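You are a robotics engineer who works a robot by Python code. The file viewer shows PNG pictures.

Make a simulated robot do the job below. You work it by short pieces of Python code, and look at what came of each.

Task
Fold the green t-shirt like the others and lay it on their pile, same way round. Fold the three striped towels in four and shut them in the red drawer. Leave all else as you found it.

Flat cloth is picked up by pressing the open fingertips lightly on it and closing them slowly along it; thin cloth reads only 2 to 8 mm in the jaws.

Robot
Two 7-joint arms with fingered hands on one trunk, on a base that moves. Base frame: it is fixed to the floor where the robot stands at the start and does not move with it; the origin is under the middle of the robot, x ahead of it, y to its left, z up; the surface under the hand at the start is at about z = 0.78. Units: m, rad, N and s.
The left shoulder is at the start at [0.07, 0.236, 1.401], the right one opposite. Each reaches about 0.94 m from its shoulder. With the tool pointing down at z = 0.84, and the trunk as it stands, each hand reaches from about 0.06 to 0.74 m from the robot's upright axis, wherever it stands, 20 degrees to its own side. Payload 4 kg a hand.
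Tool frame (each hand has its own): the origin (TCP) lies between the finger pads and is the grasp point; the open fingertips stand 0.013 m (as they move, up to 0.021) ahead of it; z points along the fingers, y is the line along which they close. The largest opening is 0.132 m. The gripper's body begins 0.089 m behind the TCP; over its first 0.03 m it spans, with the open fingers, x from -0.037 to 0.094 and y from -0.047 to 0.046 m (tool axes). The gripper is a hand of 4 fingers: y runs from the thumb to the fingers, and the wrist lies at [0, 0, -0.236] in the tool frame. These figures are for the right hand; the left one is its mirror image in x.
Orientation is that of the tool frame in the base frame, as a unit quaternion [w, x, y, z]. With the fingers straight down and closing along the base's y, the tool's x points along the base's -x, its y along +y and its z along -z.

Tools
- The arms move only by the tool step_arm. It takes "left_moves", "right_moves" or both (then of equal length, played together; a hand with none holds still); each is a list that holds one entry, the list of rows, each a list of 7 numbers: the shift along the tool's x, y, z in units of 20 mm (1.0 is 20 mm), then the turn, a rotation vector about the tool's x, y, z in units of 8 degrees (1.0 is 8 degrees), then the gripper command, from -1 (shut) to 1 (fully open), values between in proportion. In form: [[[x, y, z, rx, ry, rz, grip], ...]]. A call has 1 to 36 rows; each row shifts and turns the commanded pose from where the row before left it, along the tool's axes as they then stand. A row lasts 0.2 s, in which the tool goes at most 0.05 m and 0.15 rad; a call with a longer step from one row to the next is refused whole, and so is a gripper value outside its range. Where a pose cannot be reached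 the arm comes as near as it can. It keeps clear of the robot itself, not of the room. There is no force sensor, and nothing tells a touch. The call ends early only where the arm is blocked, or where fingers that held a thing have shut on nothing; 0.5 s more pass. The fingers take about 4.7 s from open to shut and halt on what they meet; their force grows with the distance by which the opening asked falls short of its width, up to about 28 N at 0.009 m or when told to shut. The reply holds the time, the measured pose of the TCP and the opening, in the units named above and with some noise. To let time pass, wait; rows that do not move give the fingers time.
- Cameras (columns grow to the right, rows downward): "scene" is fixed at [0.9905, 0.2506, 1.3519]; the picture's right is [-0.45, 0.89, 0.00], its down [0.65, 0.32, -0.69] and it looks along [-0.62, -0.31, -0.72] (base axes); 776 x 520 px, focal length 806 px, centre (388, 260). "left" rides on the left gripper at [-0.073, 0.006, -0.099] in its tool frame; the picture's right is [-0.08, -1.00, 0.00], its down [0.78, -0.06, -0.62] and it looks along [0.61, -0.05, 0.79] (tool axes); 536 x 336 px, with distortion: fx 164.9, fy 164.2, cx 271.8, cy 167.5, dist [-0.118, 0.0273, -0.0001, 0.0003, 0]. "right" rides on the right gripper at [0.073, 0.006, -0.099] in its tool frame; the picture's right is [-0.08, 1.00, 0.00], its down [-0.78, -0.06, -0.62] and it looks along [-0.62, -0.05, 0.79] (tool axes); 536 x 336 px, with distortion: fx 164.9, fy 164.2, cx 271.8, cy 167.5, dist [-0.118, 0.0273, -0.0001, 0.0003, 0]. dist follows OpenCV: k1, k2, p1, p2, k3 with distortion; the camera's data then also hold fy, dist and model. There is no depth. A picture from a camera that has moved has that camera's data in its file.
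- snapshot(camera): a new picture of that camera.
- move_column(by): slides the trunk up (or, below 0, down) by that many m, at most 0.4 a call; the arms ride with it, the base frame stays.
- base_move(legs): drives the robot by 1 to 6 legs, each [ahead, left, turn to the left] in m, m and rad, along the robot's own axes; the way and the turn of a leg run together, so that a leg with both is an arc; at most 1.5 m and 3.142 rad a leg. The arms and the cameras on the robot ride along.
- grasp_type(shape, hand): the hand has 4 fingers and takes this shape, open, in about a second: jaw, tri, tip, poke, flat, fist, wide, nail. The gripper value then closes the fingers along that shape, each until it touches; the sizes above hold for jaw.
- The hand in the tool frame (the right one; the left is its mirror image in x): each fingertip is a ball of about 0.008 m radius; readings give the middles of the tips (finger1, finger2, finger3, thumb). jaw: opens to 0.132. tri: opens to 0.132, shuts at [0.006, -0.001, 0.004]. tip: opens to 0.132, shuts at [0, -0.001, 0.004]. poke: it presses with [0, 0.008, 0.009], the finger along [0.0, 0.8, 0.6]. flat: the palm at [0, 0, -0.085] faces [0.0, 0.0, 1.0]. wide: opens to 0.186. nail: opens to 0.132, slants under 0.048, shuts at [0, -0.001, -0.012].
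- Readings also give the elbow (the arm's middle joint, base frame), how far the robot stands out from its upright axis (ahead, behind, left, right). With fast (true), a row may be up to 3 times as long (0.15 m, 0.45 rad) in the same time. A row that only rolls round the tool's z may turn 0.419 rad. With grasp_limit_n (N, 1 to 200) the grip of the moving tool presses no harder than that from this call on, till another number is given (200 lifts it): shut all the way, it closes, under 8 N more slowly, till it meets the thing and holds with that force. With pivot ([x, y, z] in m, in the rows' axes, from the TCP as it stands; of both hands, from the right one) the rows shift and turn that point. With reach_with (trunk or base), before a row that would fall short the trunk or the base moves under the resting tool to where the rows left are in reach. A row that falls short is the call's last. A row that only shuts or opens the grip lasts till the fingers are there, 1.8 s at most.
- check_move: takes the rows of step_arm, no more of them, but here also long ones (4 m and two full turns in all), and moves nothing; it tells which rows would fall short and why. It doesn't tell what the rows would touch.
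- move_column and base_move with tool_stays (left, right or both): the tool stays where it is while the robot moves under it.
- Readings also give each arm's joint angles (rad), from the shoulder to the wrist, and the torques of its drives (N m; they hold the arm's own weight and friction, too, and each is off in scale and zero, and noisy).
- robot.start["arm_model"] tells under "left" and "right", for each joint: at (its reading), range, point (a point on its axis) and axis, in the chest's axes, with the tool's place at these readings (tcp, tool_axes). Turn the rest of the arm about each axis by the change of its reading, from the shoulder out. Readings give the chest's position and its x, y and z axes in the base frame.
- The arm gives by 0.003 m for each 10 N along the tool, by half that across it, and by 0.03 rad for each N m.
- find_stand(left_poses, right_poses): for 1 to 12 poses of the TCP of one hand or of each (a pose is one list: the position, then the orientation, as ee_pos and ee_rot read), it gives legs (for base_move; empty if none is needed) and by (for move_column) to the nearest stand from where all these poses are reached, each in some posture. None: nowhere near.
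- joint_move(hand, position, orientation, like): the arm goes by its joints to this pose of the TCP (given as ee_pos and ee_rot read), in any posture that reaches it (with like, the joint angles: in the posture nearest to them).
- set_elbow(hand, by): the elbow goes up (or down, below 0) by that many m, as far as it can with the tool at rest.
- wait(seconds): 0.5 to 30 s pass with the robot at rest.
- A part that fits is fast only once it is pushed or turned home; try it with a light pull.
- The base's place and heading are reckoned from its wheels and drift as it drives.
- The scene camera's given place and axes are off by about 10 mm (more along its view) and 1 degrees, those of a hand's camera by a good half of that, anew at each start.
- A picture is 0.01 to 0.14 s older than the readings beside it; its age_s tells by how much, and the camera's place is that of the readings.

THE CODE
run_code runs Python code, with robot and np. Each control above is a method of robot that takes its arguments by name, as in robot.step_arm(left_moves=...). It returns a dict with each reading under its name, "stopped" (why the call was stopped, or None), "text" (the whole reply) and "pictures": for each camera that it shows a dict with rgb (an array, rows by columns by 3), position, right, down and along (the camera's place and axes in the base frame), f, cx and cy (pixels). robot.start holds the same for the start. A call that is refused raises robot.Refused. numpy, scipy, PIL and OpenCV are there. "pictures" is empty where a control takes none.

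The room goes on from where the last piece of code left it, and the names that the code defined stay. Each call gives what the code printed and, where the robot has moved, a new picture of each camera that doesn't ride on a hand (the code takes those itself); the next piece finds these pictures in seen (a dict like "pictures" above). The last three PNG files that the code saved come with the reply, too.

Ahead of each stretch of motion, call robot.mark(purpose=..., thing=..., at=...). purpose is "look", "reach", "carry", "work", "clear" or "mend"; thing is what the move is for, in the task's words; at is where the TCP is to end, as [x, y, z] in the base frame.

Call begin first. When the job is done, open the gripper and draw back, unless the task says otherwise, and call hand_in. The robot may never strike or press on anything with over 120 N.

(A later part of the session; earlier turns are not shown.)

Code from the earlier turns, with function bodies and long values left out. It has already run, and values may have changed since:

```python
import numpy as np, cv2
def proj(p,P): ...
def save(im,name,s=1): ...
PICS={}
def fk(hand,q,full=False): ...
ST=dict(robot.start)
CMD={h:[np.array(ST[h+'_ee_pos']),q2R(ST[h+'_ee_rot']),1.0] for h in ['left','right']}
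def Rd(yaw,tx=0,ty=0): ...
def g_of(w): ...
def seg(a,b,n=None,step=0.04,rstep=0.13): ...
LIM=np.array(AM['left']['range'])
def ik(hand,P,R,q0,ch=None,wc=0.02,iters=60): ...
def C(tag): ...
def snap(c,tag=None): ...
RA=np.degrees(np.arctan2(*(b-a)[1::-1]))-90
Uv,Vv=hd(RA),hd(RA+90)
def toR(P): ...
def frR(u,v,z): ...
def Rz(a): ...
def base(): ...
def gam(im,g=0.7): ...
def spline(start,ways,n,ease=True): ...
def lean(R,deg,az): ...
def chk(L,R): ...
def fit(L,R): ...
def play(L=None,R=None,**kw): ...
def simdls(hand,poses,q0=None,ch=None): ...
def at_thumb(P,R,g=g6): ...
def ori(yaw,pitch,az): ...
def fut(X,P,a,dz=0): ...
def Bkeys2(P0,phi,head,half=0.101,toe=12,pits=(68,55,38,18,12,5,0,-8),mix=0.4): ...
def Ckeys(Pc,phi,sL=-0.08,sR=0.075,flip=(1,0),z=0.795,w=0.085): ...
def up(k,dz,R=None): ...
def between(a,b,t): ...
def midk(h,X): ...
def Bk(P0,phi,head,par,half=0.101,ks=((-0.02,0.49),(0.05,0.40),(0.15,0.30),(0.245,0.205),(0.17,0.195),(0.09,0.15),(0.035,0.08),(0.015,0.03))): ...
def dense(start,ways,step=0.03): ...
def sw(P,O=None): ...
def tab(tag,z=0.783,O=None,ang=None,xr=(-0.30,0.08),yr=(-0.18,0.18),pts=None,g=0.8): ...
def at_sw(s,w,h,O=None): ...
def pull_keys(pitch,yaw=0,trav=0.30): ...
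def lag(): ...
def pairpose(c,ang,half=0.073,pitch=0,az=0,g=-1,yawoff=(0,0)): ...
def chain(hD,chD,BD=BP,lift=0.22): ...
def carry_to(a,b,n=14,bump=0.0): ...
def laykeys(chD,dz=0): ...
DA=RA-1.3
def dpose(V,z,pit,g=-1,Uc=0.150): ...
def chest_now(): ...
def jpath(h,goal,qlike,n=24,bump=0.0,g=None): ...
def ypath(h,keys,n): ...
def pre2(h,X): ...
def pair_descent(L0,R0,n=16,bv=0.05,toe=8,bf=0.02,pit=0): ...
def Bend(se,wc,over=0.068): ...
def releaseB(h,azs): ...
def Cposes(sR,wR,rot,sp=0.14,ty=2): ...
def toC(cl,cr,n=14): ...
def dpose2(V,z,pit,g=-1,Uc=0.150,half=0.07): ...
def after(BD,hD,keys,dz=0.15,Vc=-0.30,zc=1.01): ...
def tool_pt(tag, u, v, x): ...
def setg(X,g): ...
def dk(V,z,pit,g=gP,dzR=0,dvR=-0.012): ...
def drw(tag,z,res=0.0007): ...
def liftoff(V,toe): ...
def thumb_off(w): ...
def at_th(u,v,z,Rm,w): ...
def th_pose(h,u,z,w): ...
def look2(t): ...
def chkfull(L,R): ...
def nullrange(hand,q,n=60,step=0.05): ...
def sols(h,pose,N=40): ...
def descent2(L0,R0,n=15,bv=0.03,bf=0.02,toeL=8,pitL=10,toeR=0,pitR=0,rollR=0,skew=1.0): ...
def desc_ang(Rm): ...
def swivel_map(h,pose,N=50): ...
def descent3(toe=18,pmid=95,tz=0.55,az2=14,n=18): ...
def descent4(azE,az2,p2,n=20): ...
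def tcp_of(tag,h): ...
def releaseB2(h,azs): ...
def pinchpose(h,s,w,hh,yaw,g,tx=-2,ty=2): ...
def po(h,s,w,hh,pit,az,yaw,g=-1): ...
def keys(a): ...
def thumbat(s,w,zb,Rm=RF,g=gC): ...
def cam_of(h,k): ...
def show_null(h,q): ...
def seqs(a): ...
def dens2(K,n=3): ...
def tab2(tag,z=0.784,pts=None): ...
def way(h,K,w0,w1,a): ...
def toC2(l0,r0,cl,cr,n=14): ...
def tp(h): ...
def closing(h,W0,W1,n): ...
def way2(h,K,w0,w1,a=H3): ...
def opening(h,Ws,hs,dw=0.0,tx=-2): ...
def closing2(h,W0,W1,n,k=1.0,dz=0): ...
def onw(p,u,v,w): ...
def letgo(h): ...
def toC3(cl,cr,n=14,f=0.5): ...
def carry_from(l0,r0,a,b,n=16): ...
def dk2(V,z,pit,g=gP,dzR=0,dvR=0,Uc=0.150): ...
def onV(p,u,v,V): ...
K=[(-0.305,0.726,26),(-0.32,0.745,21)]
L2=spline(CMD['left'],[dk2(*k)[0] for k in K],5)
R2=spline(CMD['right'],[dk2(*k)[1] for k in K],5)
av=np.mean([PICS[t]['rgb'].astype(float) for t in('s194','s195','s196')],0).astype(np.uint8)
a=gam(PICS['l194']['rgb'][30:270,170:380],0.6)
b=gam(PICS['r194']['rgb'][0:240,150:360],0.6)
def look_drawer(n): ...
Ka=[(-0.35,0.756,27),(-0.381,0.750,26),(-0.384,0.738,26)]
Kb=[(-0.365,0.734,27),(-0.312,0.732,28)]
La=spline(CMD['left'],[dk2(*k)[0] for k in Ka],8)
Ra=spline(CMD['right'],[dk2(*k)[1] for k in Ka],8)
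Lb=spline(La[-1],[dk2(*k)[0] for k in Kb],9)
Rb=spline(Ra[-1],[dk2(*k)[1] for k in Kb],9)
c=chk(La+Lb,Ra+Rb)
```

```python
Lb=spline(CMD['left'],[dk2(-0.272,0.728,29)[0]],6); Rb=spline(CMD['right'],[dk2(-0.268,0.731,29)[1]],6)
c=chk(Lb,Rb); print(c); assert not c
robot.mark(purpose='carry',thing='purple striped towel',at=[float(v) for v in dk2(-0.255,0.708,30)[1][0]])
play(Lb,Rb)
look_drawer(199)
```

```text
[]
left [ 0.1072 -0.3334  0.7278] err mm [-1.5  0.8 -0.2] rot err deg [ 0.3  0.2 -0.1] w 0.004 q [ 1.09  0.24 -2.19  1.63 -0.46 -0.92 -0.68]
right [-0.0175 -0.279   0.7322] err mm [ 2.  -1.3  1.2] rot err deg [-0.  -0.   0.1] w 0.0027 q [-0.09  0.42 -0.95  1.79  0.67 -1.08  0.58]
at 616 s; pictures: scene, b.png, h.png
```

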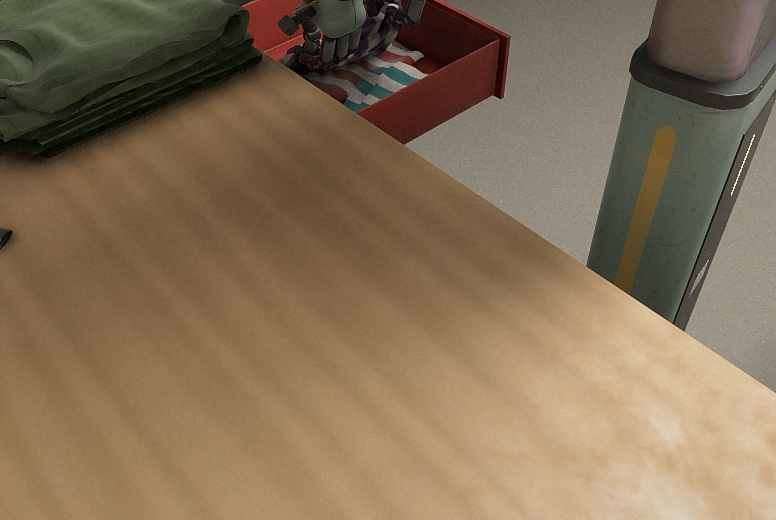

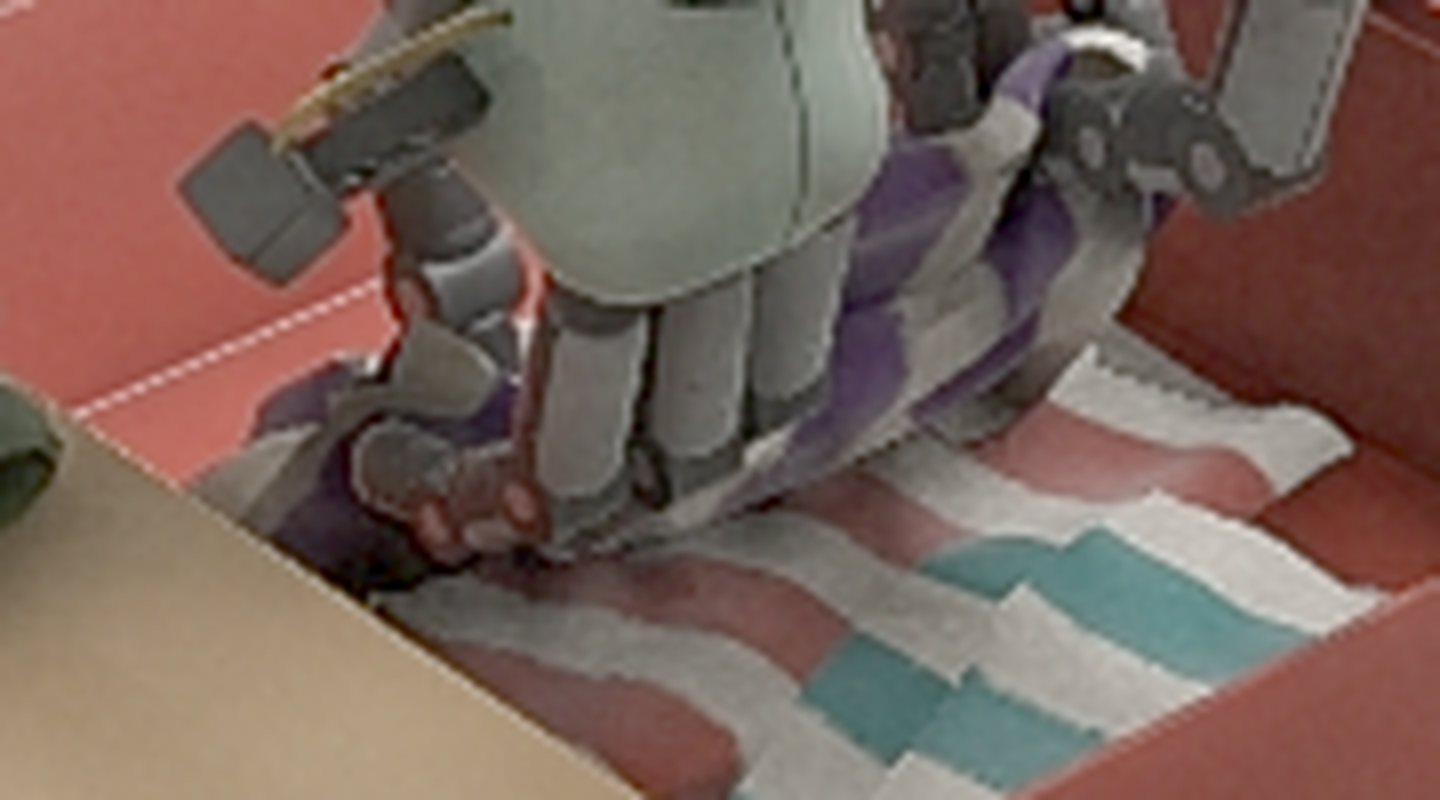

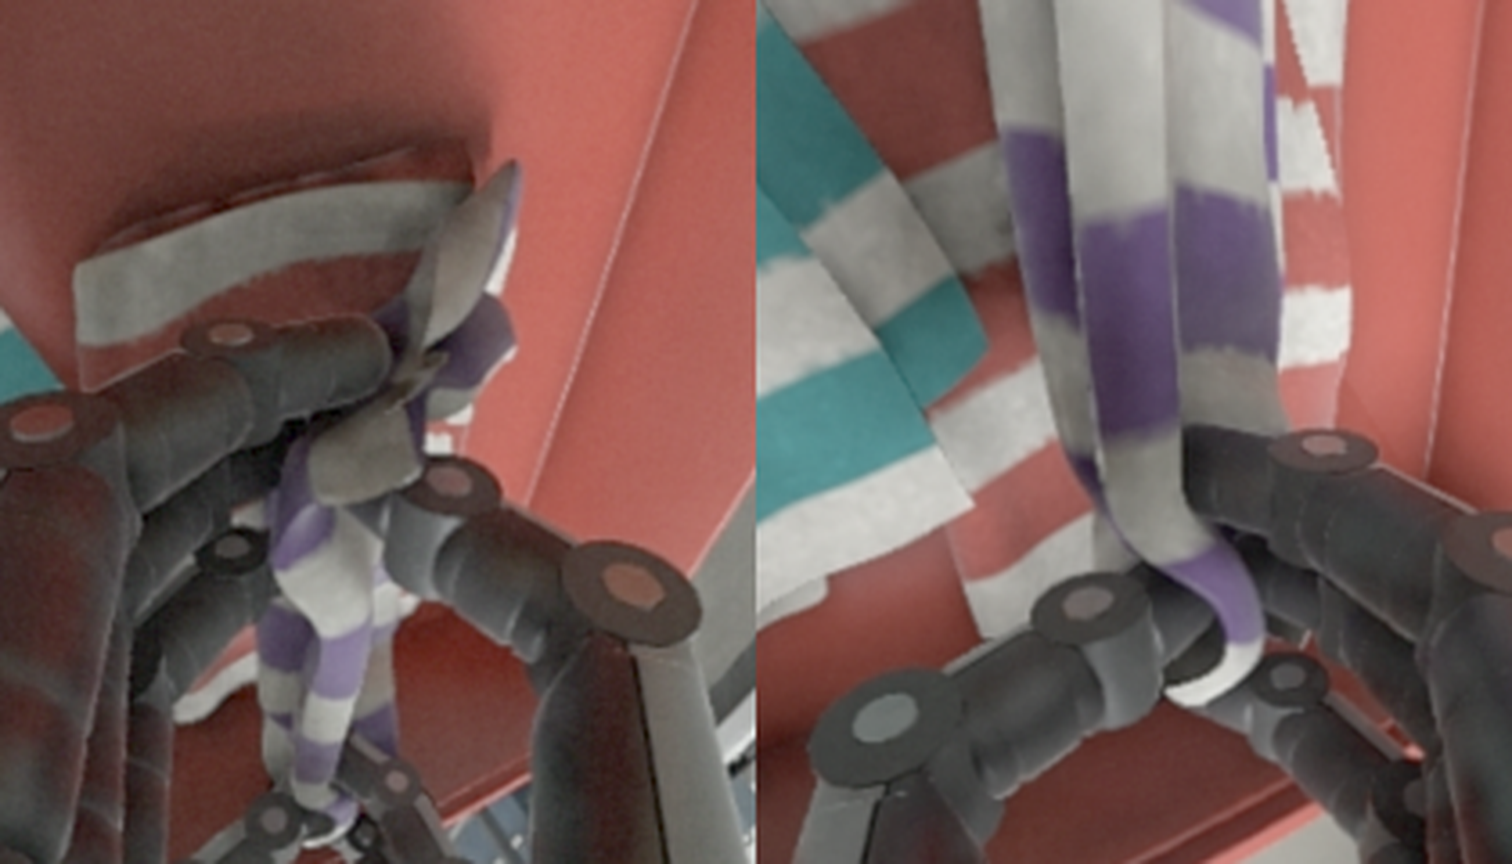

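```python
seq=[dk2(-0.264,0.719,30),dk2(-0.257,0.712,30),dk2(-0.254,0.709,30)]
rel=[dk2(-0.254,0.709,30,g_of(0.03)),dk2(-0.252,0.714,28,g_of(0.04)),dk2(-0.250,0.717,27,g_of(0.046)),dk2(-0.247,0.719,26,g_of(0.052)),dk2(-0.243,0.72,25,g_of(0.058)),dk2(-0.238,0.721,24,g_of(0.064)),dk2(-0.232,0.722,23,g_of(0.07)),dk2(-0.227,0.726,22,g_of(0.072)),dk2(-0.225,0.74,21,g_of(0.072)),dk2(-0.228,0.765,20,g_of(0.072)),dk2(-0.235,0.80,19,g_of(0.072)),dk2(-0.243,0.835,18,g_of(0.072)),dk2(-0.248,0.855,18,g_of(0.072))]
c=chk([k[0] for k in seq+rel],[k[1] for k in seq+rel]); print(c); assert not c
play([k[0] for k in seq],[k[1] for k in seq])
robot.mark(purpose='clear',thing='purple striped towel',at=[float(v) for v in rel[-1][1][0]])
play([k[0] for k in rel],[k[1] for k in rel])
for t in 'abc': snap('scene',f's200{t}')
snap('left','l200'); snap('right','r200')
av=np.mean([PICS[f's200{t}']['rgb'].astype(float) for t in 'abc'],0).astype(np.uint8)
save(gam(av[0:150,240:520],0.55),'/tmp/b.png',5)
save(np.hstack([gam(PICS['l200']['rgb'],0.7),gam(PICS['r200']['rgb'],0.7)]),'/tmp/h.png',1.45)
save(np.hstack([drw('l200',0.69),drw('r200',0.69)]),'/tmp/a.png',1.3)
```

```text
[]
left [ 0.1141 -0.3172  0.7089] err mm [-1.4  0.4 -0.1] rot err deg [ 0.4 -0.2 -0.2] w 0.004 q [ 1.06  0.22 -2.26  1.61 -0.36 -0.96 -0.7 ]
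right [-0.012  -0.2667  0.7101] err mm [ 2.2 -2.   1.1] rot err deg [ 0.  -0.1  0.2] w 0.0027 q [-0.11  0.41 -0.97  1.73  0.69 -0.99  0.6 ]
left [ 0.1173 -0.3129  0.854 ] err mm [-0.4 -0.9 -1. ] rot err deg [-0.1 -0.1  0.1] w 0.0711 q [ 1.2   0.32 -1.83  1.93 -1.22 -0.76 -0.23]
right [-0.011  -0.2596  0.855 ] err mm [ 0.9 -0.4  0. ] rot err deg [-0.  -0.  -0.2] w 0.0706 q [ 0.01  0.52 -0.94  2.17  0.64 -1.61  0.59]
at 621 s; pictures: scene, b.png, h.png, a.png
```

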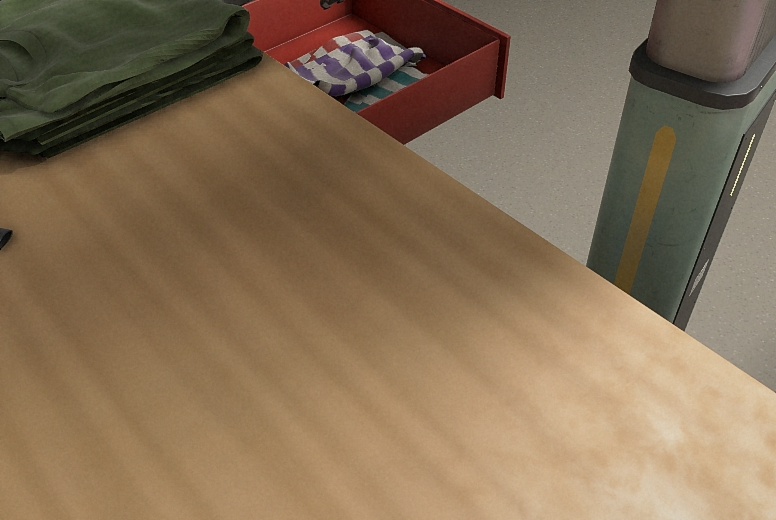

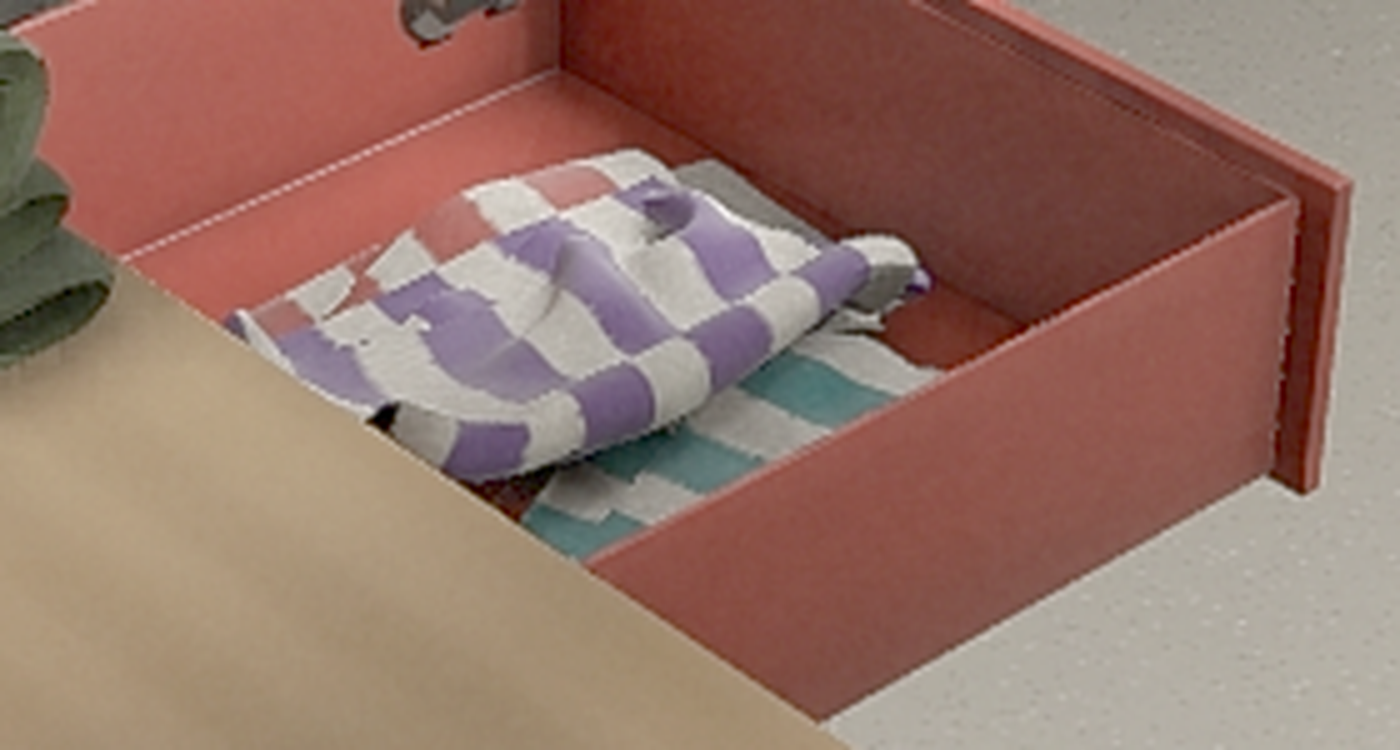

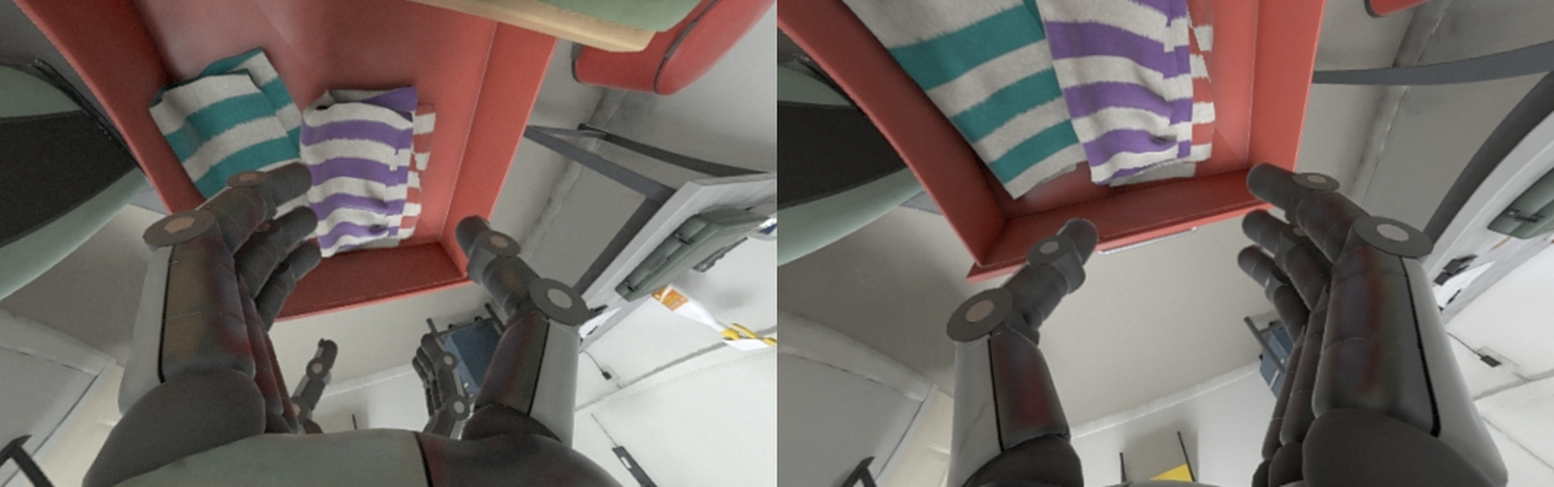

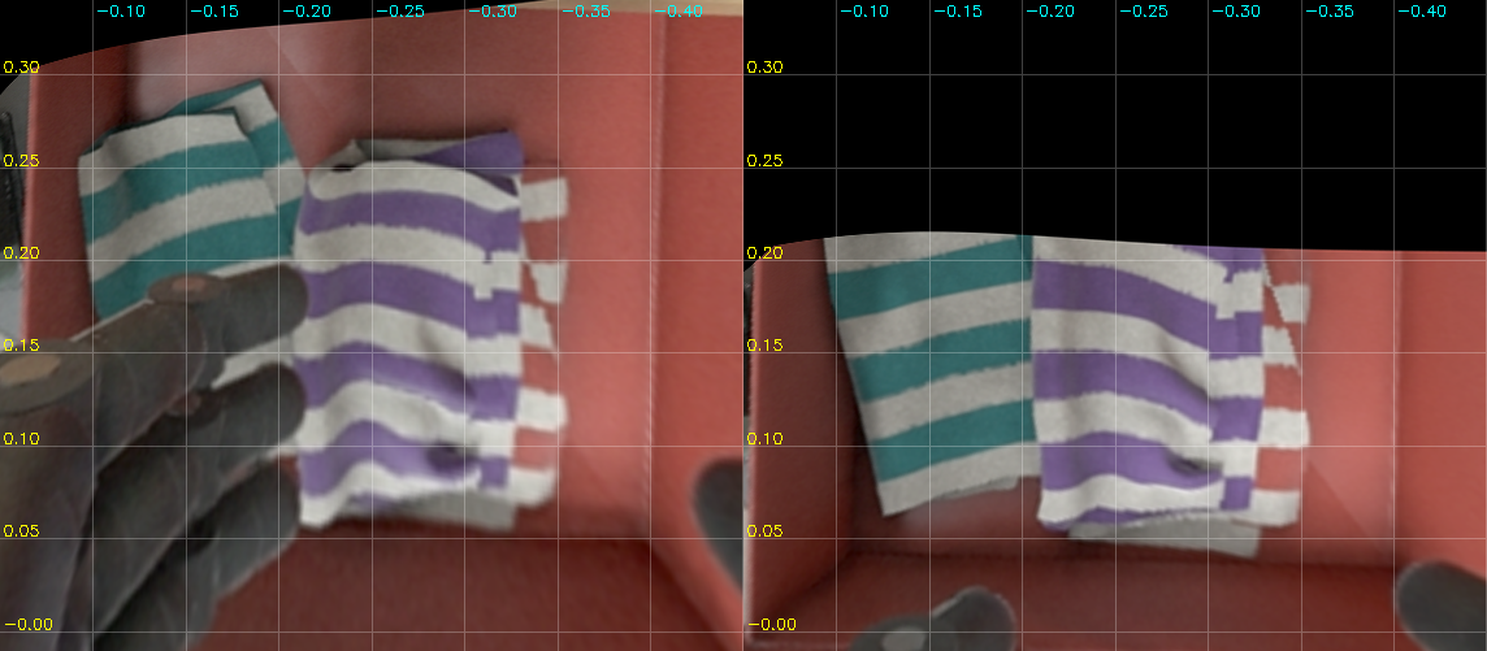

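```python
def orth_raw(p,z,Ur=(0.04,0.21),Vr=(-0.37,-0.09),res=0.001):
    U,V=np.meshgrid(np.arange(Ur[1],Ur[0],-res),np.arange(Vr[1],Vr[0],-res),indexing='ij')
    P=U[...,None]*Uv+V[...,None]*Vv; P[...,2]=z
    uv,ok=proj(p,P.reshape(-1,3)); uv=uv.reshape(U.shape+(2,)).astype(np.float32)
    return cv2.remap(p['rgb'],uv[...,0],uv[...,1],cv2.INTER_LINEAR).astype(np.float32)
zs=np.arange(0.65,0.75,0.002); cost=[]
for z in zs:
    a=orth_raw(C('l200'),z)[...,1]; b=orth_raw(C('r200'),z)[...,1]
    k=(13,31)
    ma,mb=cv2.blur(a,k),cv2.blur(b,k); va=cv2.blur(a*a,k)-ma*ma; vb=cv2.blur(b*b,k)-mb*mb
    cost.append((cv2.blur(a*b,k)-ma*mb)/np.sqrt(np.maximum(va*vb,1)))
cost=np.array(cost); zz=zs[cost.argmax(0)]
Vs=np.arange(-0.09,-0.37,-0.001); Us=np.arange(0.21,0.04,-0.001)
print('V    ',np.round(Vs[125:270:15],3))
for i in range(15,150,18): print(round(Us[i],3),np.round(zz[i,125:270:15],3),np.round(cost.max(0)[i,125:270:15],1))
a=gam(PICS['l200']['rgb'][40:190,190:320],0.7); b=gam(PICS['r200']['rgb'][0:150,180:310],0.7)
save(np.hstack([a,b]),'/tmp/h.png',6)
```

```text
V     [-0.215 -0.23  -0.245 -0.26  -0.275 -0.29  -0.305 -0.32  -0.335 -0.35 ]
0.195 [0.698 0.694 0.686 0.68  0.674 0.672 0.672 0.67  0.67  0.666] [1.  0.9 1.  1.  1.  1.  1.  0.9 0.9 1. ]
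0.177 [0.7   0.69  0.682 0.68  0.74  0.67  0.67  0.67  0.668 0.668] [0.9 0.9 1.  1.  0.9 1.  1.  1.  1.  0.9]
0.159 [0.698 0.688 0.682 0.682 0.738 0.672 0.668 0.67  0.668 0.668] [0.9 0.9 1.  1.  0.9 1.  1.  1.  1.  1. ]
0.141 [0.698 0.686 0.742 0.682 0.684 0.674 0.67  0.668 0.668 0.672] [0.9 0.9 1.  0.9 0.9 0.9 1.  1.  1.  1. ]
0.123 [0.7   0.686 0.678 0.678 0.678 0.676 0.672 0.668 0.67  0.672] [0.8 0.9 1.  1.  1.  1.  0.9 1.  1.  1. ]
0.105 [0.7   0.692 0.68  0.684 0.686 0.676 0.672 0.67  0.67  0.672] [0.8 0.9 1.  1.  1.  0.9 0.9 1.  1.  1. ]
0.087 [0.696 0.694 0.68  0.682 0.684 0.678 0.678 0.67  0.67  0.67 ] [0.8 0.9 1.  1.  0.9 0.9 0.8 1.  1.  1. ]
0.069 [0.694 0.692 0.678 0.678 0.678 0.68  0.678 0.67  0.668 0.668] [0.9 0.9 0.9 0.9 0.9 0.9 0.9 0.9 1.  1. ]
at 621 s; pictures: h.png
```

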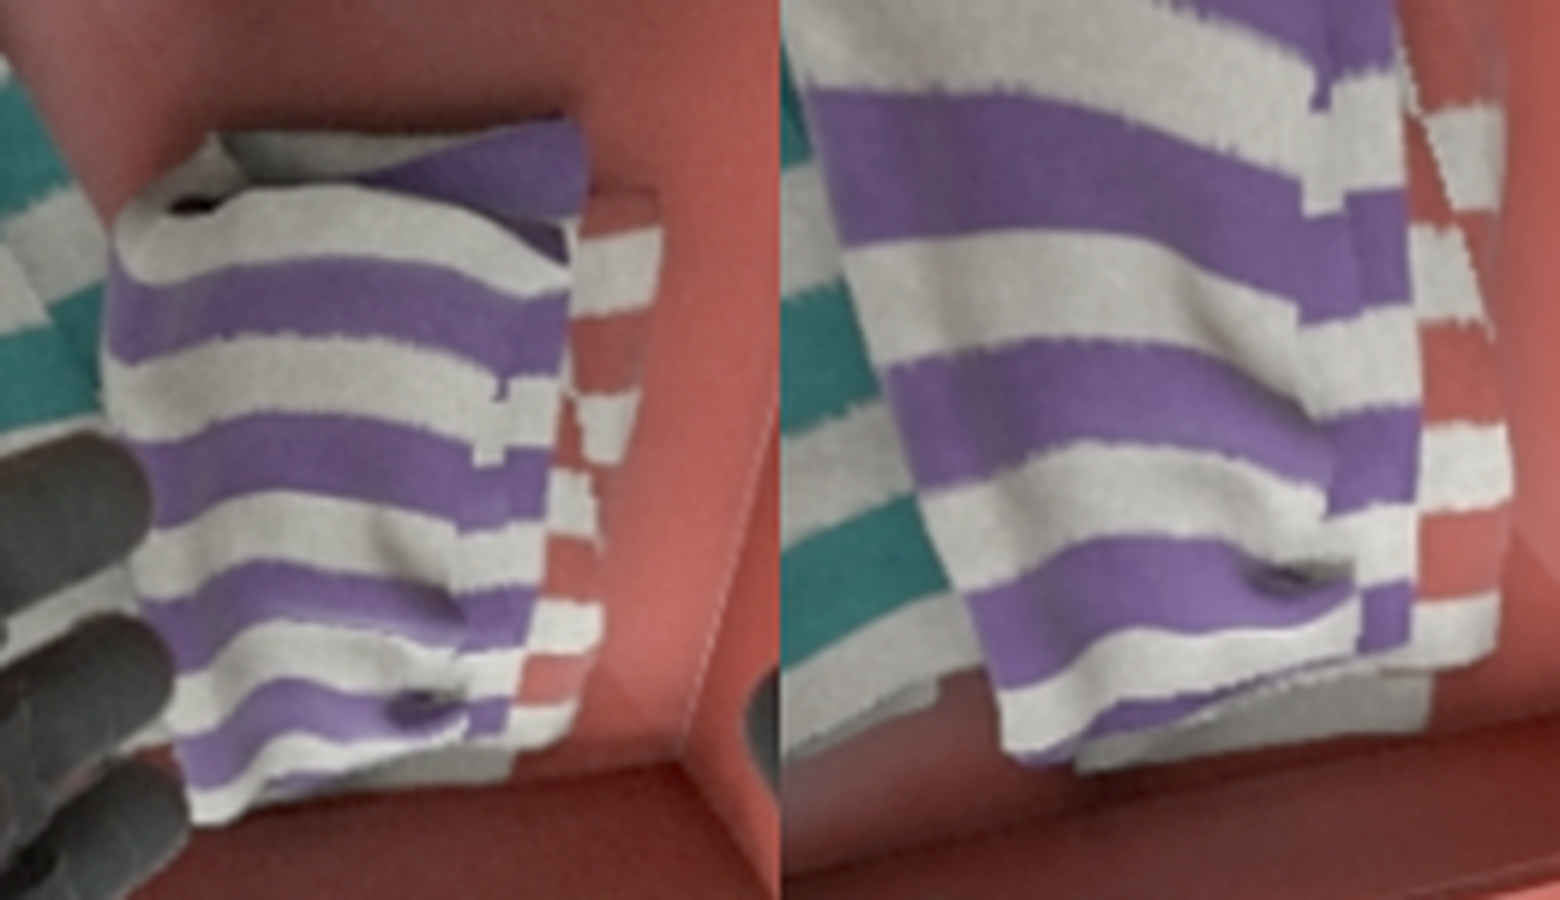

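```python
ch=(np.array(ST['chest position']),Rz(base()[1]))
def RP(pit,roll=0,az=0): return lean(Rd(DA-90+roll),pit,DA+az)
def PP(U,V,z): return frR(U,V-(U-0.0)*0.0227,z)
restL=(frR(0.33,-0.17,1.02),ori(DA+90+20,45,DA-100),g_of(0.08))
for pit,roll,az in ((78,0,0),(70,0,0),(70,0,-15),(70,30,0),(75,60,0),(75,90,0),(70,90,-15),(70,0,-25)):
    ways=[(PP(0.0,-0.20,0.86),RP(32,roll*0.4,az-30),g_of(0.04)),(PP(-0.065,-0.155,0.785),RP(pit-15,roll*0.8,az-8),g_of(0.012)),(PP(-0.04,-0.135,0.70),RP(pit,roll,az),-1)]
    Ra=spline(CMD['right'],ways,15); Rb=seg(Ra[-1],(PP(0.335,-0.135,0.70),RP(pit,roll,az),-1),n=14); La=spline(CMD['left'],[restL],15)
    Lf,Rf=fit(La,Ra+Rb); Q=simdls('right',Rf)
    print(pit,roll,az,len(Rf),[(x,y[:90]) for x,y in chk(Lf,Rf)],np.round(Q[-15],2),np.round(Q[-1],2))
```

```text
78 0 0 29 [('left ', 'row 10, 11, 12, 13, 14, 15 (row 10: joint 4, 5 at its end (1 is at the shoulder); short by'), ('right', 'row 4, 5, 6, 7, 8, 9, 10, 11, 12, 13, 14, 15, 16, 17, 18, 19, 20, 21, 22, 23, 24, 25, 26, ')] [ 0.26 -0.15  1.61  0.96  0.18 -2.01 -1.44] [ 0.56 -0.4   1.97  0.68  1.05 -1.31 -2.29]
70 0 0 29 [('left ', 'row 10, 11, 12, 13, 14, 15 (row 10: joint 4, 5 at its end (1 is at the shoulder); short by'), ('right', 'row 4, 5, 6, 7, 8, 9, 10, 11, 12, 13, 14, 15, 16, 17, 18, 19, 20, 21, 22, 23, 24, 25, 26, ')] [ 0.25 -0.25  1.55  1.16  0.22 -2.01 -1.44] [ 0.74 -0.4   2.45  0.83  1.18 -0.9  -2.67]
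70 0 -15 29 [('left ', 'row 10, 11, 12, 13, 14, 15 (row 10: joint 4, 5 at its end (1 is at the shoulder); short by')] [ 0.3  -0.3   1.75  1.24  0.36 -2.01 -1.81] [ 0.81 -0.4   2.5   1.59 -0.17 -1.65 -1.69]
70 30 0 29 [('left ', 'row 10, 11, 12, 13, 14, 15 (row 10: joint 4, 5 at its end (1 is at the shoulder); short by'), ('right', 'row 4, 5, 6, 7, 8, 9, 10, 11, 12, 13, 14, 15, 16, 17, 18, 19, 20, 21, 22, 23, 24, 25, 26, ')] [ 0.26 -0.25  1.56  1.16  0.2  -2.01 -1.95] [ 0.71 -0.4   2.23  0.89  1.17 -1.1  -3.  ]
75 60 0 29 [('left ', 'row 10, 11, 12, 13, 14, 15 (row 10: joint 4, 5 at its end (1 is at the shoulder); short by'), ('right', 'row 4, 5, 6, 7, 8, 9, 10, 11, 12, 13, 14, 15, 16, 17, 18, 19, 20, 21, 22, 23, 24, 25, 26, ')] [ 0.27 -0.19  1.62  1.04  0.15 -2.01 -2.45] [ 0.32 -0.4   1.35  1.35  1.11 -1.8  -3.  ]
75 90 0 35 [('left ', 'row 16, 17, 18, 19, 20, 21 (row 16: joint 4, 5 at its end (1 is at the shoulder); short by')] [ 0.28 -0.19  1.65  1.05  0.09 -2.01 -2.93] [ 0.31 -0.4   1.48  2.29  0.25 -2.01 -2.91]
70 90 -15 35 [('left ', 'row 16, 17, 18, 19, 20, 21 (row 16: joint 4, 5 at its end (1 is at the shoulder); short by')] [ 0.41 -0.27  2.05  1.26 -0.19 -2.01 -3.  ] [ 0.52 -0.4   2.32  1.31 -1.47 -1.54 -2.  ]
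70 0 -25 29 [('left ', 'row 10, 11, 12, 13, 14, 15 (row 10: joint 4, 5 at its end (1 is at the shoulder); short by')] [-0.37  0.19  0.56  0.97 -1.47  0.1   0.36] [-0.34 -0.4   0.24  1.06 -0.9  -0.14  0.13]
at 621 s; pictures: scene
```

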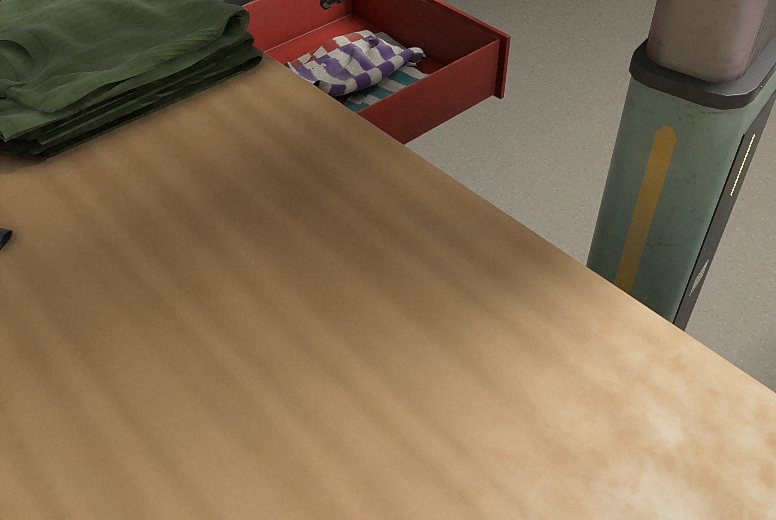

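```python
def pushpath(V,pit,roll,az0,az1,U0,U1,n=12):
    return [(PP(U0+(U1-U0)*t,V,0.70),RP(pit,roll,az0+(az1-az0)*t),-1) for t in np.linspace(0,1,n+1)]
opts={'panel near':(-0.135,70,0,-20,-10,-0.04,0.335),'panel far':(-0.375,65,0,-30,-10,-0.04,0.335),'bar':(-0.255,55,90,0,0,-0.06,0.31),'bar side':(-0.255,55,0,-20,-5,-0.06,0.30)}
for U,V,da in [(0.133,0.153,-80),(0.133,0.153,-60),(0.133,0.153,-45),(0.133,0.153,-30)]:
    a=RA+da; P=frR(U,V,0); chh=(frR(U,V,1.349),Rz(a))
    for nm,o in opts.items():
        X=pushpath(*o); k=X[0]
        r0=tuple(CMD['right']); pre=[r0]+spline(r0,[(PP(0.0,(o[0]-0.25)/2,0.86),RP(30,o[2]*0.4,-45),-1),(PP(o[5]-0.02,o[0],0.785),RP(o[1]-12,o[2]*0.8,o[3]-8),-1),k],14)
        XX=pre+X[1:]; Q=simdls('right',XX,ch=chh)
        l0=[(frR(0.30,-0.17,1.0),CMD['left'][1],0)]
        err=max(np.linalg.norm(chh[1]@fk('right',q)[0]+chh[0]-x[0]) for q,x in zip(Q,XX))
        c=chk(None,fut(XX[:-4],P,a))
        print(da,nm,'err',round(err,3),'q2min',Q[:,1].min().round(2),'q4min',Q[:,3].min().round(2),'dq',np.abs(np.diff(Q[1:],axis=0)).max().round(2),np.round(Q[14],1),np.round(Q[-1],1),[y[:50] for x,y in c])
```

```text
-80 panel near err 0.455 q2min -0.4 q4min 1.28 dq 0.69 [ 0.3 -0.3  1.8  1.3  0.4 -2.  -2. ] [ 0.3 -0.4  1.3  1.4  1.5 -1.8 -2.6] []
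-80 panel far err 0.082 q2min -0.4 q4min 0.17 dq 0.52 [ 0.7 -0.   1.9  0.8  1.  -1.5 -2.4] [ 0.7 -0.3  1.8  0.2  0.3 -0.9 -1.4] ['row 5, 6, 7, 8, 9, 10, 11, 12, 13, 14, 15, 16, 17,']
-80 bar err 0.411 q2min -0.4 q4min 1.17 dq 0.67 [ 0.3 -0.2  1.2  1.2  0.5 -1.9 -3. ] [ 0.3 -0.4  0.9  1.6  0.9 -1.5 -3. ] []
-80 bar side err 0.077 q2min -0.4 q4min 1.03 dq 0.56 [ 0.4 -0.2  1.3  1.2  1.2 -1.9 -2.3] [ 1.  -0.4  2.6  1.   0.9 -0.7 -2.5] ['row 5, 6, 7, 8, 9, 10, 11, 12, 13, 14, 15, 23 (row']
-60 panel near err 0.204 q2min -0.4 q4min 1.26 dq 1.09 [ 0.3 -0.1  2.3  1.3  0.3 -2.  -1.9] [ 0.8 -0.4  2.6  1.4 -0.3 -1.7 -1.4] []
-60 panel far err 0.043 q2min -0.4 q4min 0.75 dq 0.59 [ 0.5  0.1  2.   0.9  1.1 -1.8 -2.5] [ 0.9 -0.2  2.4  0.8  0.9 -1.  -2.2] ['row 4, 5, 6, 7, 8, 9, 10, 11, 12, 13, 14, 15, 16, ']
-60 bar err 0.298 q2min -0.4 q4min 1.28 dq 0.9 [ 0.3 -0.1  1.7  1.3  0.3 -2.  -3. ] [ 0.7 -0.4  1.7  1.6  0.6 -1.6 -3. ] []
-60 bar side err 0.074 q2min -0.4 q4min 1.26 dq 0.77 [ 0.4 -0.2  1.8  1.4  0.8 -2.  -2. ] [ 1.  -0.4  2.3  1.3  1.1 -1.2 -2.4] []
-45 panel near err 0.001 q2min -0.4 q4min 0.85 dq 1.52 [-0.7  0.2  0.5  0.8 -1.3  0.8  0.4] [-0.4 -0.3  0.4  1.3 -0.9  0.1  0.7] ['row 7, 8, 9, 10, 11, 12, 13 (row 7: the arm would ']
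-45 panel far err 0.089 q2min -0.4 q4min 1.01 dq 0.7 [ 0.4  0.2  2.3  1.   0.8 -1.9 -2.2] [ 0.9 -0.1  2.3  1.   0.9 -1.4 -2.1] []
-45 bar err 0.008 q2min -0.4 q4min 0.96 dq 1.51 [-0.6  0.5  0.6  1.  -1.3  0.4 -0.6] [-0.3  0.   0.3  1.4 -0.9 -0.3 -0.3] []
-45 bar side err 0.199 q2min -0.4 q4min 1.35 dq 0.84 [ 0.3  0.   2.3  1.4  0.4 -2.  -1.8] [ 0.8 -0.4  2.2  1.5  0.7 -1.5 -1.8] []
-30 panel near err 0.016 q2min 0.18 q4min 0.46 dq 0.44 [-0.7  0.2 -0.3  0.5  1.3  1.3  2.4] [-0.2  0.6 -1.3  1.3  1.   0.1  2.1] ['row 3, 4, 5, 6, 7, 8, 9, 10, 11, 12, 13, 14, 15, 1']
-30 panel far err 0.003 q2min 0.53 q4min 0.33 dq 0.52 [-0.5  0.5 -0.9  0.3  1.4  0.6  2.8] [ 0.2  0.9 -1.6  1.1  0.9  0.1  2.6] []
-30 bar err 0.001 q2min 0.82 q4min 0.78 dq 0.29 [-0.7  0.8 -1.2  0.8  1.3  0.7  1.3] [-0.   1.  -1.3  1.5  0.6  0.   0.8] ['row 5, 6, 7, 8, 9, 10, 11, 12, 13, 14, 15, 16, 17,']
-30 bar side err 0.001 q2min 0.79 q4min 0.94 dq 0.24 [-0.7  0.8 -1.2  0.9  1.3  0.3  2.5] [-0.1  1.  -1.2  1.6  0.6 -0.   2.3] ['row 5, 6, 7, 8, 9, 10, 11, 12 (row 5: the arm woul']
at 621 s; pictures: scene
```

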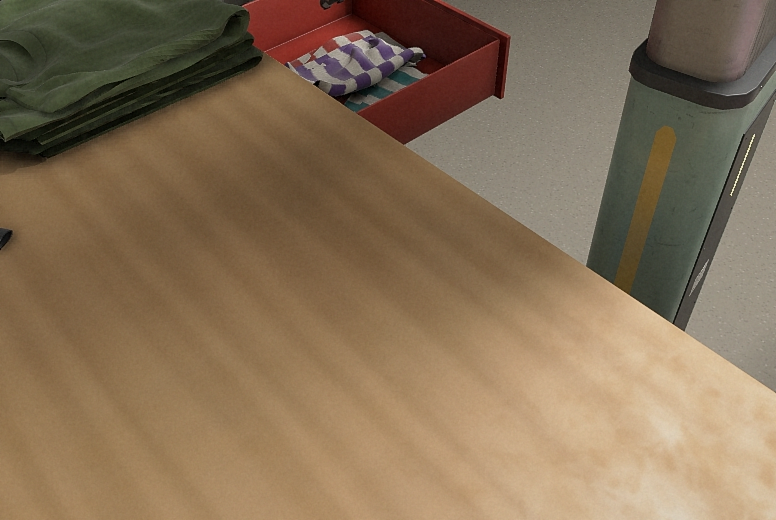

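```python
qnow=np.array(ST['right_joint angles'])
opts={'panel near':(-0.135,70,0,-15,-10,-0.04,0.335),'panel near v':(-0.15,78,90,-10,-5,-0.04,0.335),'panel far':(-0.375,65,0,-25,-10,-0.04,0.335),'bar':(-0.255,55,90,0,0,-0.06,0.31),'bar side':(-0.255,55,0,-10,-5,-0.06,0.30)}
for da in (-65,-53,-42):
    a=RA+da; ch=(frR(0.133,0.153,1.349),Rz(a))
    for nm,o in opts.items():
        X=pushpath(*o); best=[]
        for q,e in sols('right',X[0],25):
            Q=simdls('right',X,q0=q,ch=ch)
            err=max(np.linalg.norm(ch[1]@fk('right',qq)[0]+ch[0]-x[0]) for qq,x in zip(Q,X))
            mar=np.min(np.minimum(Q-LIM[:,0],LIM[:,1]-Q)[:,[0,2,4,5,6]])
            if err<0.002 and Q[:,1].min()>-0.08: best.append((round(float(mar),2),round(float(np.abs(q-qnow).max()),2),np.round(q,2),np.round(Q[-1],2)))
        best.sort(key=lambda t:-t[0]); print(da,nm,len(best),best[:1])
ch=(np.array(ST['chest position']),Rz(base()[1]))
```

```text
-65 panel near 6 [(0.5, 2.5, array([-0.65,  0.74, -0.42,  1.26, -0.21,  0.89,  1.36]), array([-0.22,  0.25, -0.67,  1.29, -0.25,  0.25,  1.31]))]
-65 panel near v 8 [(0.71, 2.76, array([-0.44,  0.75, -0.61,  1.03, -0.23,  1.15, -0.13]), array([-0.07,  0.28, -0.78,  1.09, -0.28,  0.53, -0.13]))]
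-65 panel far 7 [(0.98, 2.34, array([-0.18,  0.85, -0.64,  1.07, -0.02,  0.73,  1.68]), array([ 0.37,  0.33, -0.9 ,  0.84, -0.3 ,  0.38,  1.7 ]))]
-65 bar 8 [(1.09, 2.32, array([-0.06,  1.11, -1.09,  1.29, -0.03,  0.71,  0.41]), array([ 0.3 ,  0.55, -1.15,  1.31, -0.24,  0.08,  0.43]))]
-65 bar side 5 [(0.7, 2.2, array([-0.45,  0.96, -0.48,  1.35, -0.3 ,  0.59,  1.64]), array([ 0.04,  0.44, -0.72,  1.34, -0.42, -0.04,  1.66]))]
-53 panel near 6 [(0.44, 2.56, array([-0.72,  0.73, -0.71,  1.15,  0.58,  0.95,  1.88]), array([-0.19,  0.44, -0.96,  1.36,  0.26,  0.29,  1.66]))]
-53 panel near v 2 [(0.62, 2.86, array([-0.53,  0.62, -0.8 ,  0.8 ,  0.83,  1.24,  0.67]), array([ 0.01,  0.47, -1.27,  1.15,  0.5 ,  0.5 ,  0.44]))]
-53 panel far 9 [(0.63, 2.4, array([-0.52,  0.76, -0.22,  1.09, -0.1 ,  0.79,  1.58]), array([ 0.11,  0.44, -0.54,  1.03, -0.35,  0.31,  1.62]))]
-53 bar 9 [(0.9, 2.32, array([-0.23,  1.15, -1.28,  1.24,  0.57,  0.71,  0.76]), array([ 0.27,  0.75, -1.3 ,  1.43,  0.08,  0.07,  0.63]))]
-53 bar side 5 [(0.45, 2.04, array([ 0.03,  1.1 , -1.84,  1.2 ,  1.02,  0.43,  2.48]), array([ 0.51,  0.77, -1.78,  1.45,  0.42, -0.04,  2.36]))]
-42 panel near 3 [(0.27, 2.7, array([-0.88,  0.53, -0.42,  1.07,  0.47,  1.09,  1.79]), array([-0.39,  0.41, -0.7 ,  1.41,  0.24,  0.34,  1.6 ]))]
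-42 panel near v 1 [(0.4, 2.99, array([-0.73,  0.51, -0.21,  0.82, -0.39,  1.37, -0.35]), array([-0.41,  0.21, -0.23,  1.22, -0.41,  0.56, -0.29]))]
-42 panel far 11 [(0.57, 2.4, array([-0.58,  0.8 , -0.62,  0.92,  0.77,  0.79,  2.24]), array([ 0.05,  0.71, -0.91,  1.17,  0.2 ,  0.34,  2.1 ]))]
-42 bar 11 [(0.54, 2.36, array([-0.62,  1.04, -0.98,  1.15,  0.74,  0.75,  0.84]), array([-0.01,  0.85, -1.06,  1.51,  0.16,  0.08,  0.61]))]
-42 bar side 5 [(0.18, 2.38, array([-0.97,  0.78, -0.16,  1.3 ,  0.03,  0.77,  1.76]), array([-0.37,  0.58, -0.41,  1.54, -0.19,  0.04,  1.75]))]
at 621 s; pictures: none, as the robot has not moved
```

```python
for nm,o in opts.items():
    X=pushpath(*o); best=[]
    for q,e in sols('right',X[0],30):
        Q=simdls('right',X,q0=q,ch=ch)
        err=max(np.linalg.norm(ch[1]@fk('right',qq)[0]+ch[0]-x[0]) for qq,x in zip(Q,X))
        mar=np.min(np.minimum(Q-LIM[:,0],LIM[:,1]-Q)[:,[0,2,4,5,6]])
        if err<0.002: best.append((round(float(mar),2),round(float(Q[:,1].min()),2),np.round(q,2),np.round(Q[-1],2)))
    best.sort(key=lambda t:-t[0]); print(nm,len(best),best[:2])
```

```text
panel near 9 [(1.03, 0.31, array([-0.01,  0.92, -1.42,  1.23,  0.44,  0.8 ,  1.88]), array([ 0.23,  0.31, -1.5 ,  1.16,  0.19,  0.27,  1.8 ])), (0.94, 0.27, array([-0.21,  0.89, -0.99,  1.26,  0.01,  0.83,  1.58]), array([ 0.07,  0.27, -1.15,  1.17, -0.1 ,  0.28,  1.52]))]
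panel near v 9 [(0.92, 0.24, array([ 0.03,  0.8 , -1.36,  0.98,  0.39,  1.09,  0.41]), array([ 0.28,  0.24, -1.51,  0.94,  0.18,  0.57,  0.35])), (0.92, 0.24, array([ 0.03,  0.8 , -1.36,  0.98,  0.4 ,  1.09,  0.42]), array([ 0.28,  0.24, -1.52,  0.94,  0.19,  0.57,  0.36]))]
panel far 11 [(1.19, -0.05, array([ 0.26,  0.75, -1.07,  0.94, -0.1 ,  0.72,  1.67]), array([ 0.63, -0.05, -1.29,  0.29, -0.26,  0.63,  1.8 ])), (1.07, -0.09, array([ 0.21,  0.72, -0.9 ,  0.93, -0.28,  0.71,  1.52]), array([ 0.64, -0.09, -1.24,  0.21, -0.31,  0.66,  1.73]))]
bar 14 [(1.09, 0.33, array([ 0.44,  0.97, -1.48,  1.19, -0.24,  0.7 ,  0.35]), array([ 0.54,  0.33, -1.46,  1.11, -0.27,  0.16,  0.48])), (1.07, 0.32, array([ 0.35,  0.95, -1.3 ,  1.18, -0.39,  0.68,  0.23]), array([ 0.48,  0.32, -1.31,  1.1 , -0.37,  0.13,  0.37]))]
bar side 7 [(1.09, 0.36, array([ 0.25,  1.  , -1.29,  1.29, -0.14,  0.58,  1.83]), array([ 0.44,  0.36, -1.33,  1.17, -0.26,  0.08,  1.91])), (0.64, 0.19, array([-0.09,  0.78, -0.46,  1.19, -0.83,  0.41,  1.32]), array([ 0.17,  0.19, -0.68,  1.11, -0.65, -0.11,  1.42]))]
at 621 s; pictures: none, as the robot has not moved
```

```python
Xp=pushpath(-0.135,72,0,-12,-8,-0.045,0.335)
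qs,e1,e2=ik('right',Xp[0][0],Xp[0][1],[-0.01,0.92,-1.42,1.23,0.44,0.8,1.88],ch,wc=0)
pre=(PP(-0.075,-0.15,0.80),RP(72,0,-25),-1)
qp,e1,e2=ik('right',pre[0],pre[1],qs,ch,wc=0); print(np.round(qp,2),e1,e2)
def world(h,q):
    p,Rm,pts,_=fk(h,q,True); return ch[1]@p+ch[0],ch[1]@Rm,ch[1]@pts[3]+ch[0]
for t in np.linspace(0,1,11):
    p,Rm,e=world('right',qnow+(qp-qnow)*t); z=Rm[:,2]
    print(round(t,1),toR(p),'pitch',round(np.degrees(np.arccos(-z[2]))),'az',round(np.degrees(np.arctan2(z[1],z[0]))-RA),'cam',toR(p+Rm@[0.073,0.006,-0.099]),'elbow',toR(e))
print('left',toR(CMD['left'][0]),ST['left_joint angles'],toR(np.array(ST['left_elbow'])))
```

```text
[-0.14  1.19 -1.37  1.61  0.66  0.64  1.82] 1.3227197601060734e-07 5.406492969532707e-07
0.0 [ 0.082 -0.245  0.857] pitch 18 az -85 cam [ 0.152 -0.221  0.956] elbow [-0.228 -0.006  1.038]
0.1 [ 0.071 -0.268  0.835] pitch 27 az -84 cam [ 0.138 -0.235  0.933] elbow [-0.249 -0.004  1.048]
0.2 [ 0.059 -0.286  0.818] pitch 34 az -82 cam [ 0.122 -0.242  0.914] elbow [-0.269 -0.002  1.06 ]
0.3 [ 0.048 -0.297  0.805] pitch 42 az -78 cam [ 0.103 -0.242  0.9  ] elbow [-0.288  0.     1.073]
0.4 [ 0.036 -0.3    0.795] pitch 48 az -73 cam [ 0.082 -0.235  0.889] elbow [-0.307  0.002  1.087]
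0.5 [ 0.024 -0.295  0.788] pitch 54 az -67 cam [ 0.057 -0.222  0.881] elbow [-0.324  0.003  1.102]
0.6 [ 0.011 -0.281  0.783] pitch 59 az -60 cam [ 0.029 -0.203  0.877] elbow [-0.341  0.004  1.119]
0.7 [-0.004 -0.259  0.782] pitch 63 az -53 cam [-0.004 -0.179  0.875] elbow [-0.356  0.005  1.136]
0.8 [-0.023 -0.228  0.783] pitch 66 az -44 cam [-0.041 -0.151  0.878] elbow [-0.37   0.005  1.155]
0.9 [-0.046 -0.191  0.789] pitch 69 az -35 cam [-0.083 -0.122  0.884] elbow [-0.382  0.005  1.175]
1.0 [-0.075 -0.148  0.8  ] pitch 72 az -26 cam [-0.129 -0.093  0.896] elbow [-0.394  0.004  1.195]
left [ 0.221 -0.25   0.855] [1.203, 0.318, -1.833, 1.927, -1.218, -0.764, -0.232] [ 0.514 -0.168  1.222]
at 621 s; pictures: none, as the robot has not moved
```

```python
Ra,q1=jpath('right',pre,qp,n=20,bump=0.055)
Rb=spline(pre,[Xp[0]],5)
for rl in [(frR(0.25,-0.27,1.0),ori(DA+90,45,DA-90),g_of(0.08)),(frR(0.28,-0.27,1.02),ori(DA+90,55,DA-90),g_of(0.08)),(frR(0.24,-0.28,0.98),ori(DA+90,40,DA-90),g_of(0.08))]:
    La=spline(CMD['left'],[rl],14)
    Lf,Rf=fit(La,Ra+Rb+Xp[2::2]); c=chk(Lf,Rf); print(len(Lf),c,np.round(simdls('left',La)[-1],2))
    if not c: break
Q=simdls('right',Ra+Rb+Xp[1:]); print(np.round(Q[[5,10,15,19,24,-1]],2),np.abs(np.diff(Q,axis=0)).max())
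print([toR(k[0]).tolist() for k in Ra[::3]])
if not c:
    robot.mark(purpose='reach',thing='red drawer',at=[float(v) for v in Xp[0][0]])
    play(La,Ra)
    snap('scene','s201'); snap('left','l201'); snap('right','r201')
    save(np.hstack([gam(PICS['l201']['rgb'],0.7),gam(PICS['r201']['rgb'],0.7)]),'/tmp/h.png',1.45)
```

```text
Traceback (most recent call last):
  File "code277", line 5, in <module>
    Lf,Rf=fit(La,Ra+Rb+Xp[2::2]); c=chk(Lf,Rf); print(len(Lf),c,np.round(simdls('left',La)[-1],2))
                                    ~~~^^^^^^^
  File "code55", line 6, in chk
    r=robot.check_move(**kw)
Refused: the rows must be a list of 1 to 36 entries
at 621 s; pictures: none, as the robot has not moved
```

```python
Ra,q1=jpath('right',pre,qp,n=20,bump=0.055)
Rb=spline(pre,[Xp[0]],4)
for rl in [(frR(0.25,-0.27,1.0),ori(DA+90,45,DA-90),g_of(0.08)),(frR(0.28,-0.27,1.02),ori(DA+90,55,DA-90),g_of(0.08)),(frR(0.24,-0.28,0.98),ori(DA+90,40,DA-90),g_of(0.08))]:
    La=spline(CMD['left'],[rl],14)
    Lf,Rf=fit(La,Ra); n0=len(Lf); c=chk(Lf,Rf+Rb+Xp[2::2]); print(n0,c,np.round(simdls('left',La)[-1],2))
    if not c: break
Q=simdls('right',Ra+Rb+Xp[1:]); print(np.round(Q[[5,10,15,19,23,-1]],2),np.abs(np.diff(Q,axis=0)).max())
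print([toR(k[0]).tolist() for k in Ra[::3]])
if not c:
    robot.mark(purpose='reach',thing='red drawer',at=[float(v) for v in Xp[0][0]])
    play(La,Ra)
    snap('scene','s201'); snap('left','l201'); snap('right','r201')
    save(np.hstack([gam(PICS['l201']['rgb'],0.7),gam(PICS['r201']['rgb'],0.7)]),'/tmp/h.png',1.45)
```

```text
20 [] [ 1.77 -0.04 -2.23  2.34 -1.47 -0.95  0.77]
[[-0.03  0.71 -1.03  2.13  0.72 -1.11  0.8 ]
 [-0.21  0.95 -0.99  2.05  0.59 -0.43  1.2 ]
 [-0.32  1.12 -1.03  1.81  0.53  0.28  1.55]
 [-0.36  1.17 -1.06  1.63  0.49  0.68  1.73]
 [-0.09  0.9  -1.18  1.19  0.15  0.92  1.74]
 [ 0.15  0.28 -1.31  1.13  0.01  0.35  1.67]] 0.1484381281788849
[[0.078, -0.255, 0.853], [0.063, -0.281, 0.849], [0.045, -0.299, 0.847], [0.024, -0.296, 0.841], [-0.001, -0.264, 0.827], [-0.032, -0.214, 0.811], [-0.065, -0.163, 0.801]]
left [ 0.1376 -0.3412  0.9996] err mm [ 0.2  0.2 -0.4] rot err deg [ 0.2  0.1 -0.2] w 0.079 q [ 1.81 -0.07 -2.27  2.35 -1.43 -0.94  0.81]
right [-0.1229 -0.1126  0.7998] err mm [ 0.  -0.8 -0.2] rot err deg [ 0.   0.1 -0.3] w 0.0 q [-0.28  1.18 -1.18  1.63  0.56  0.66  1.75]
at 626 s; pictures: scene, h.png
```

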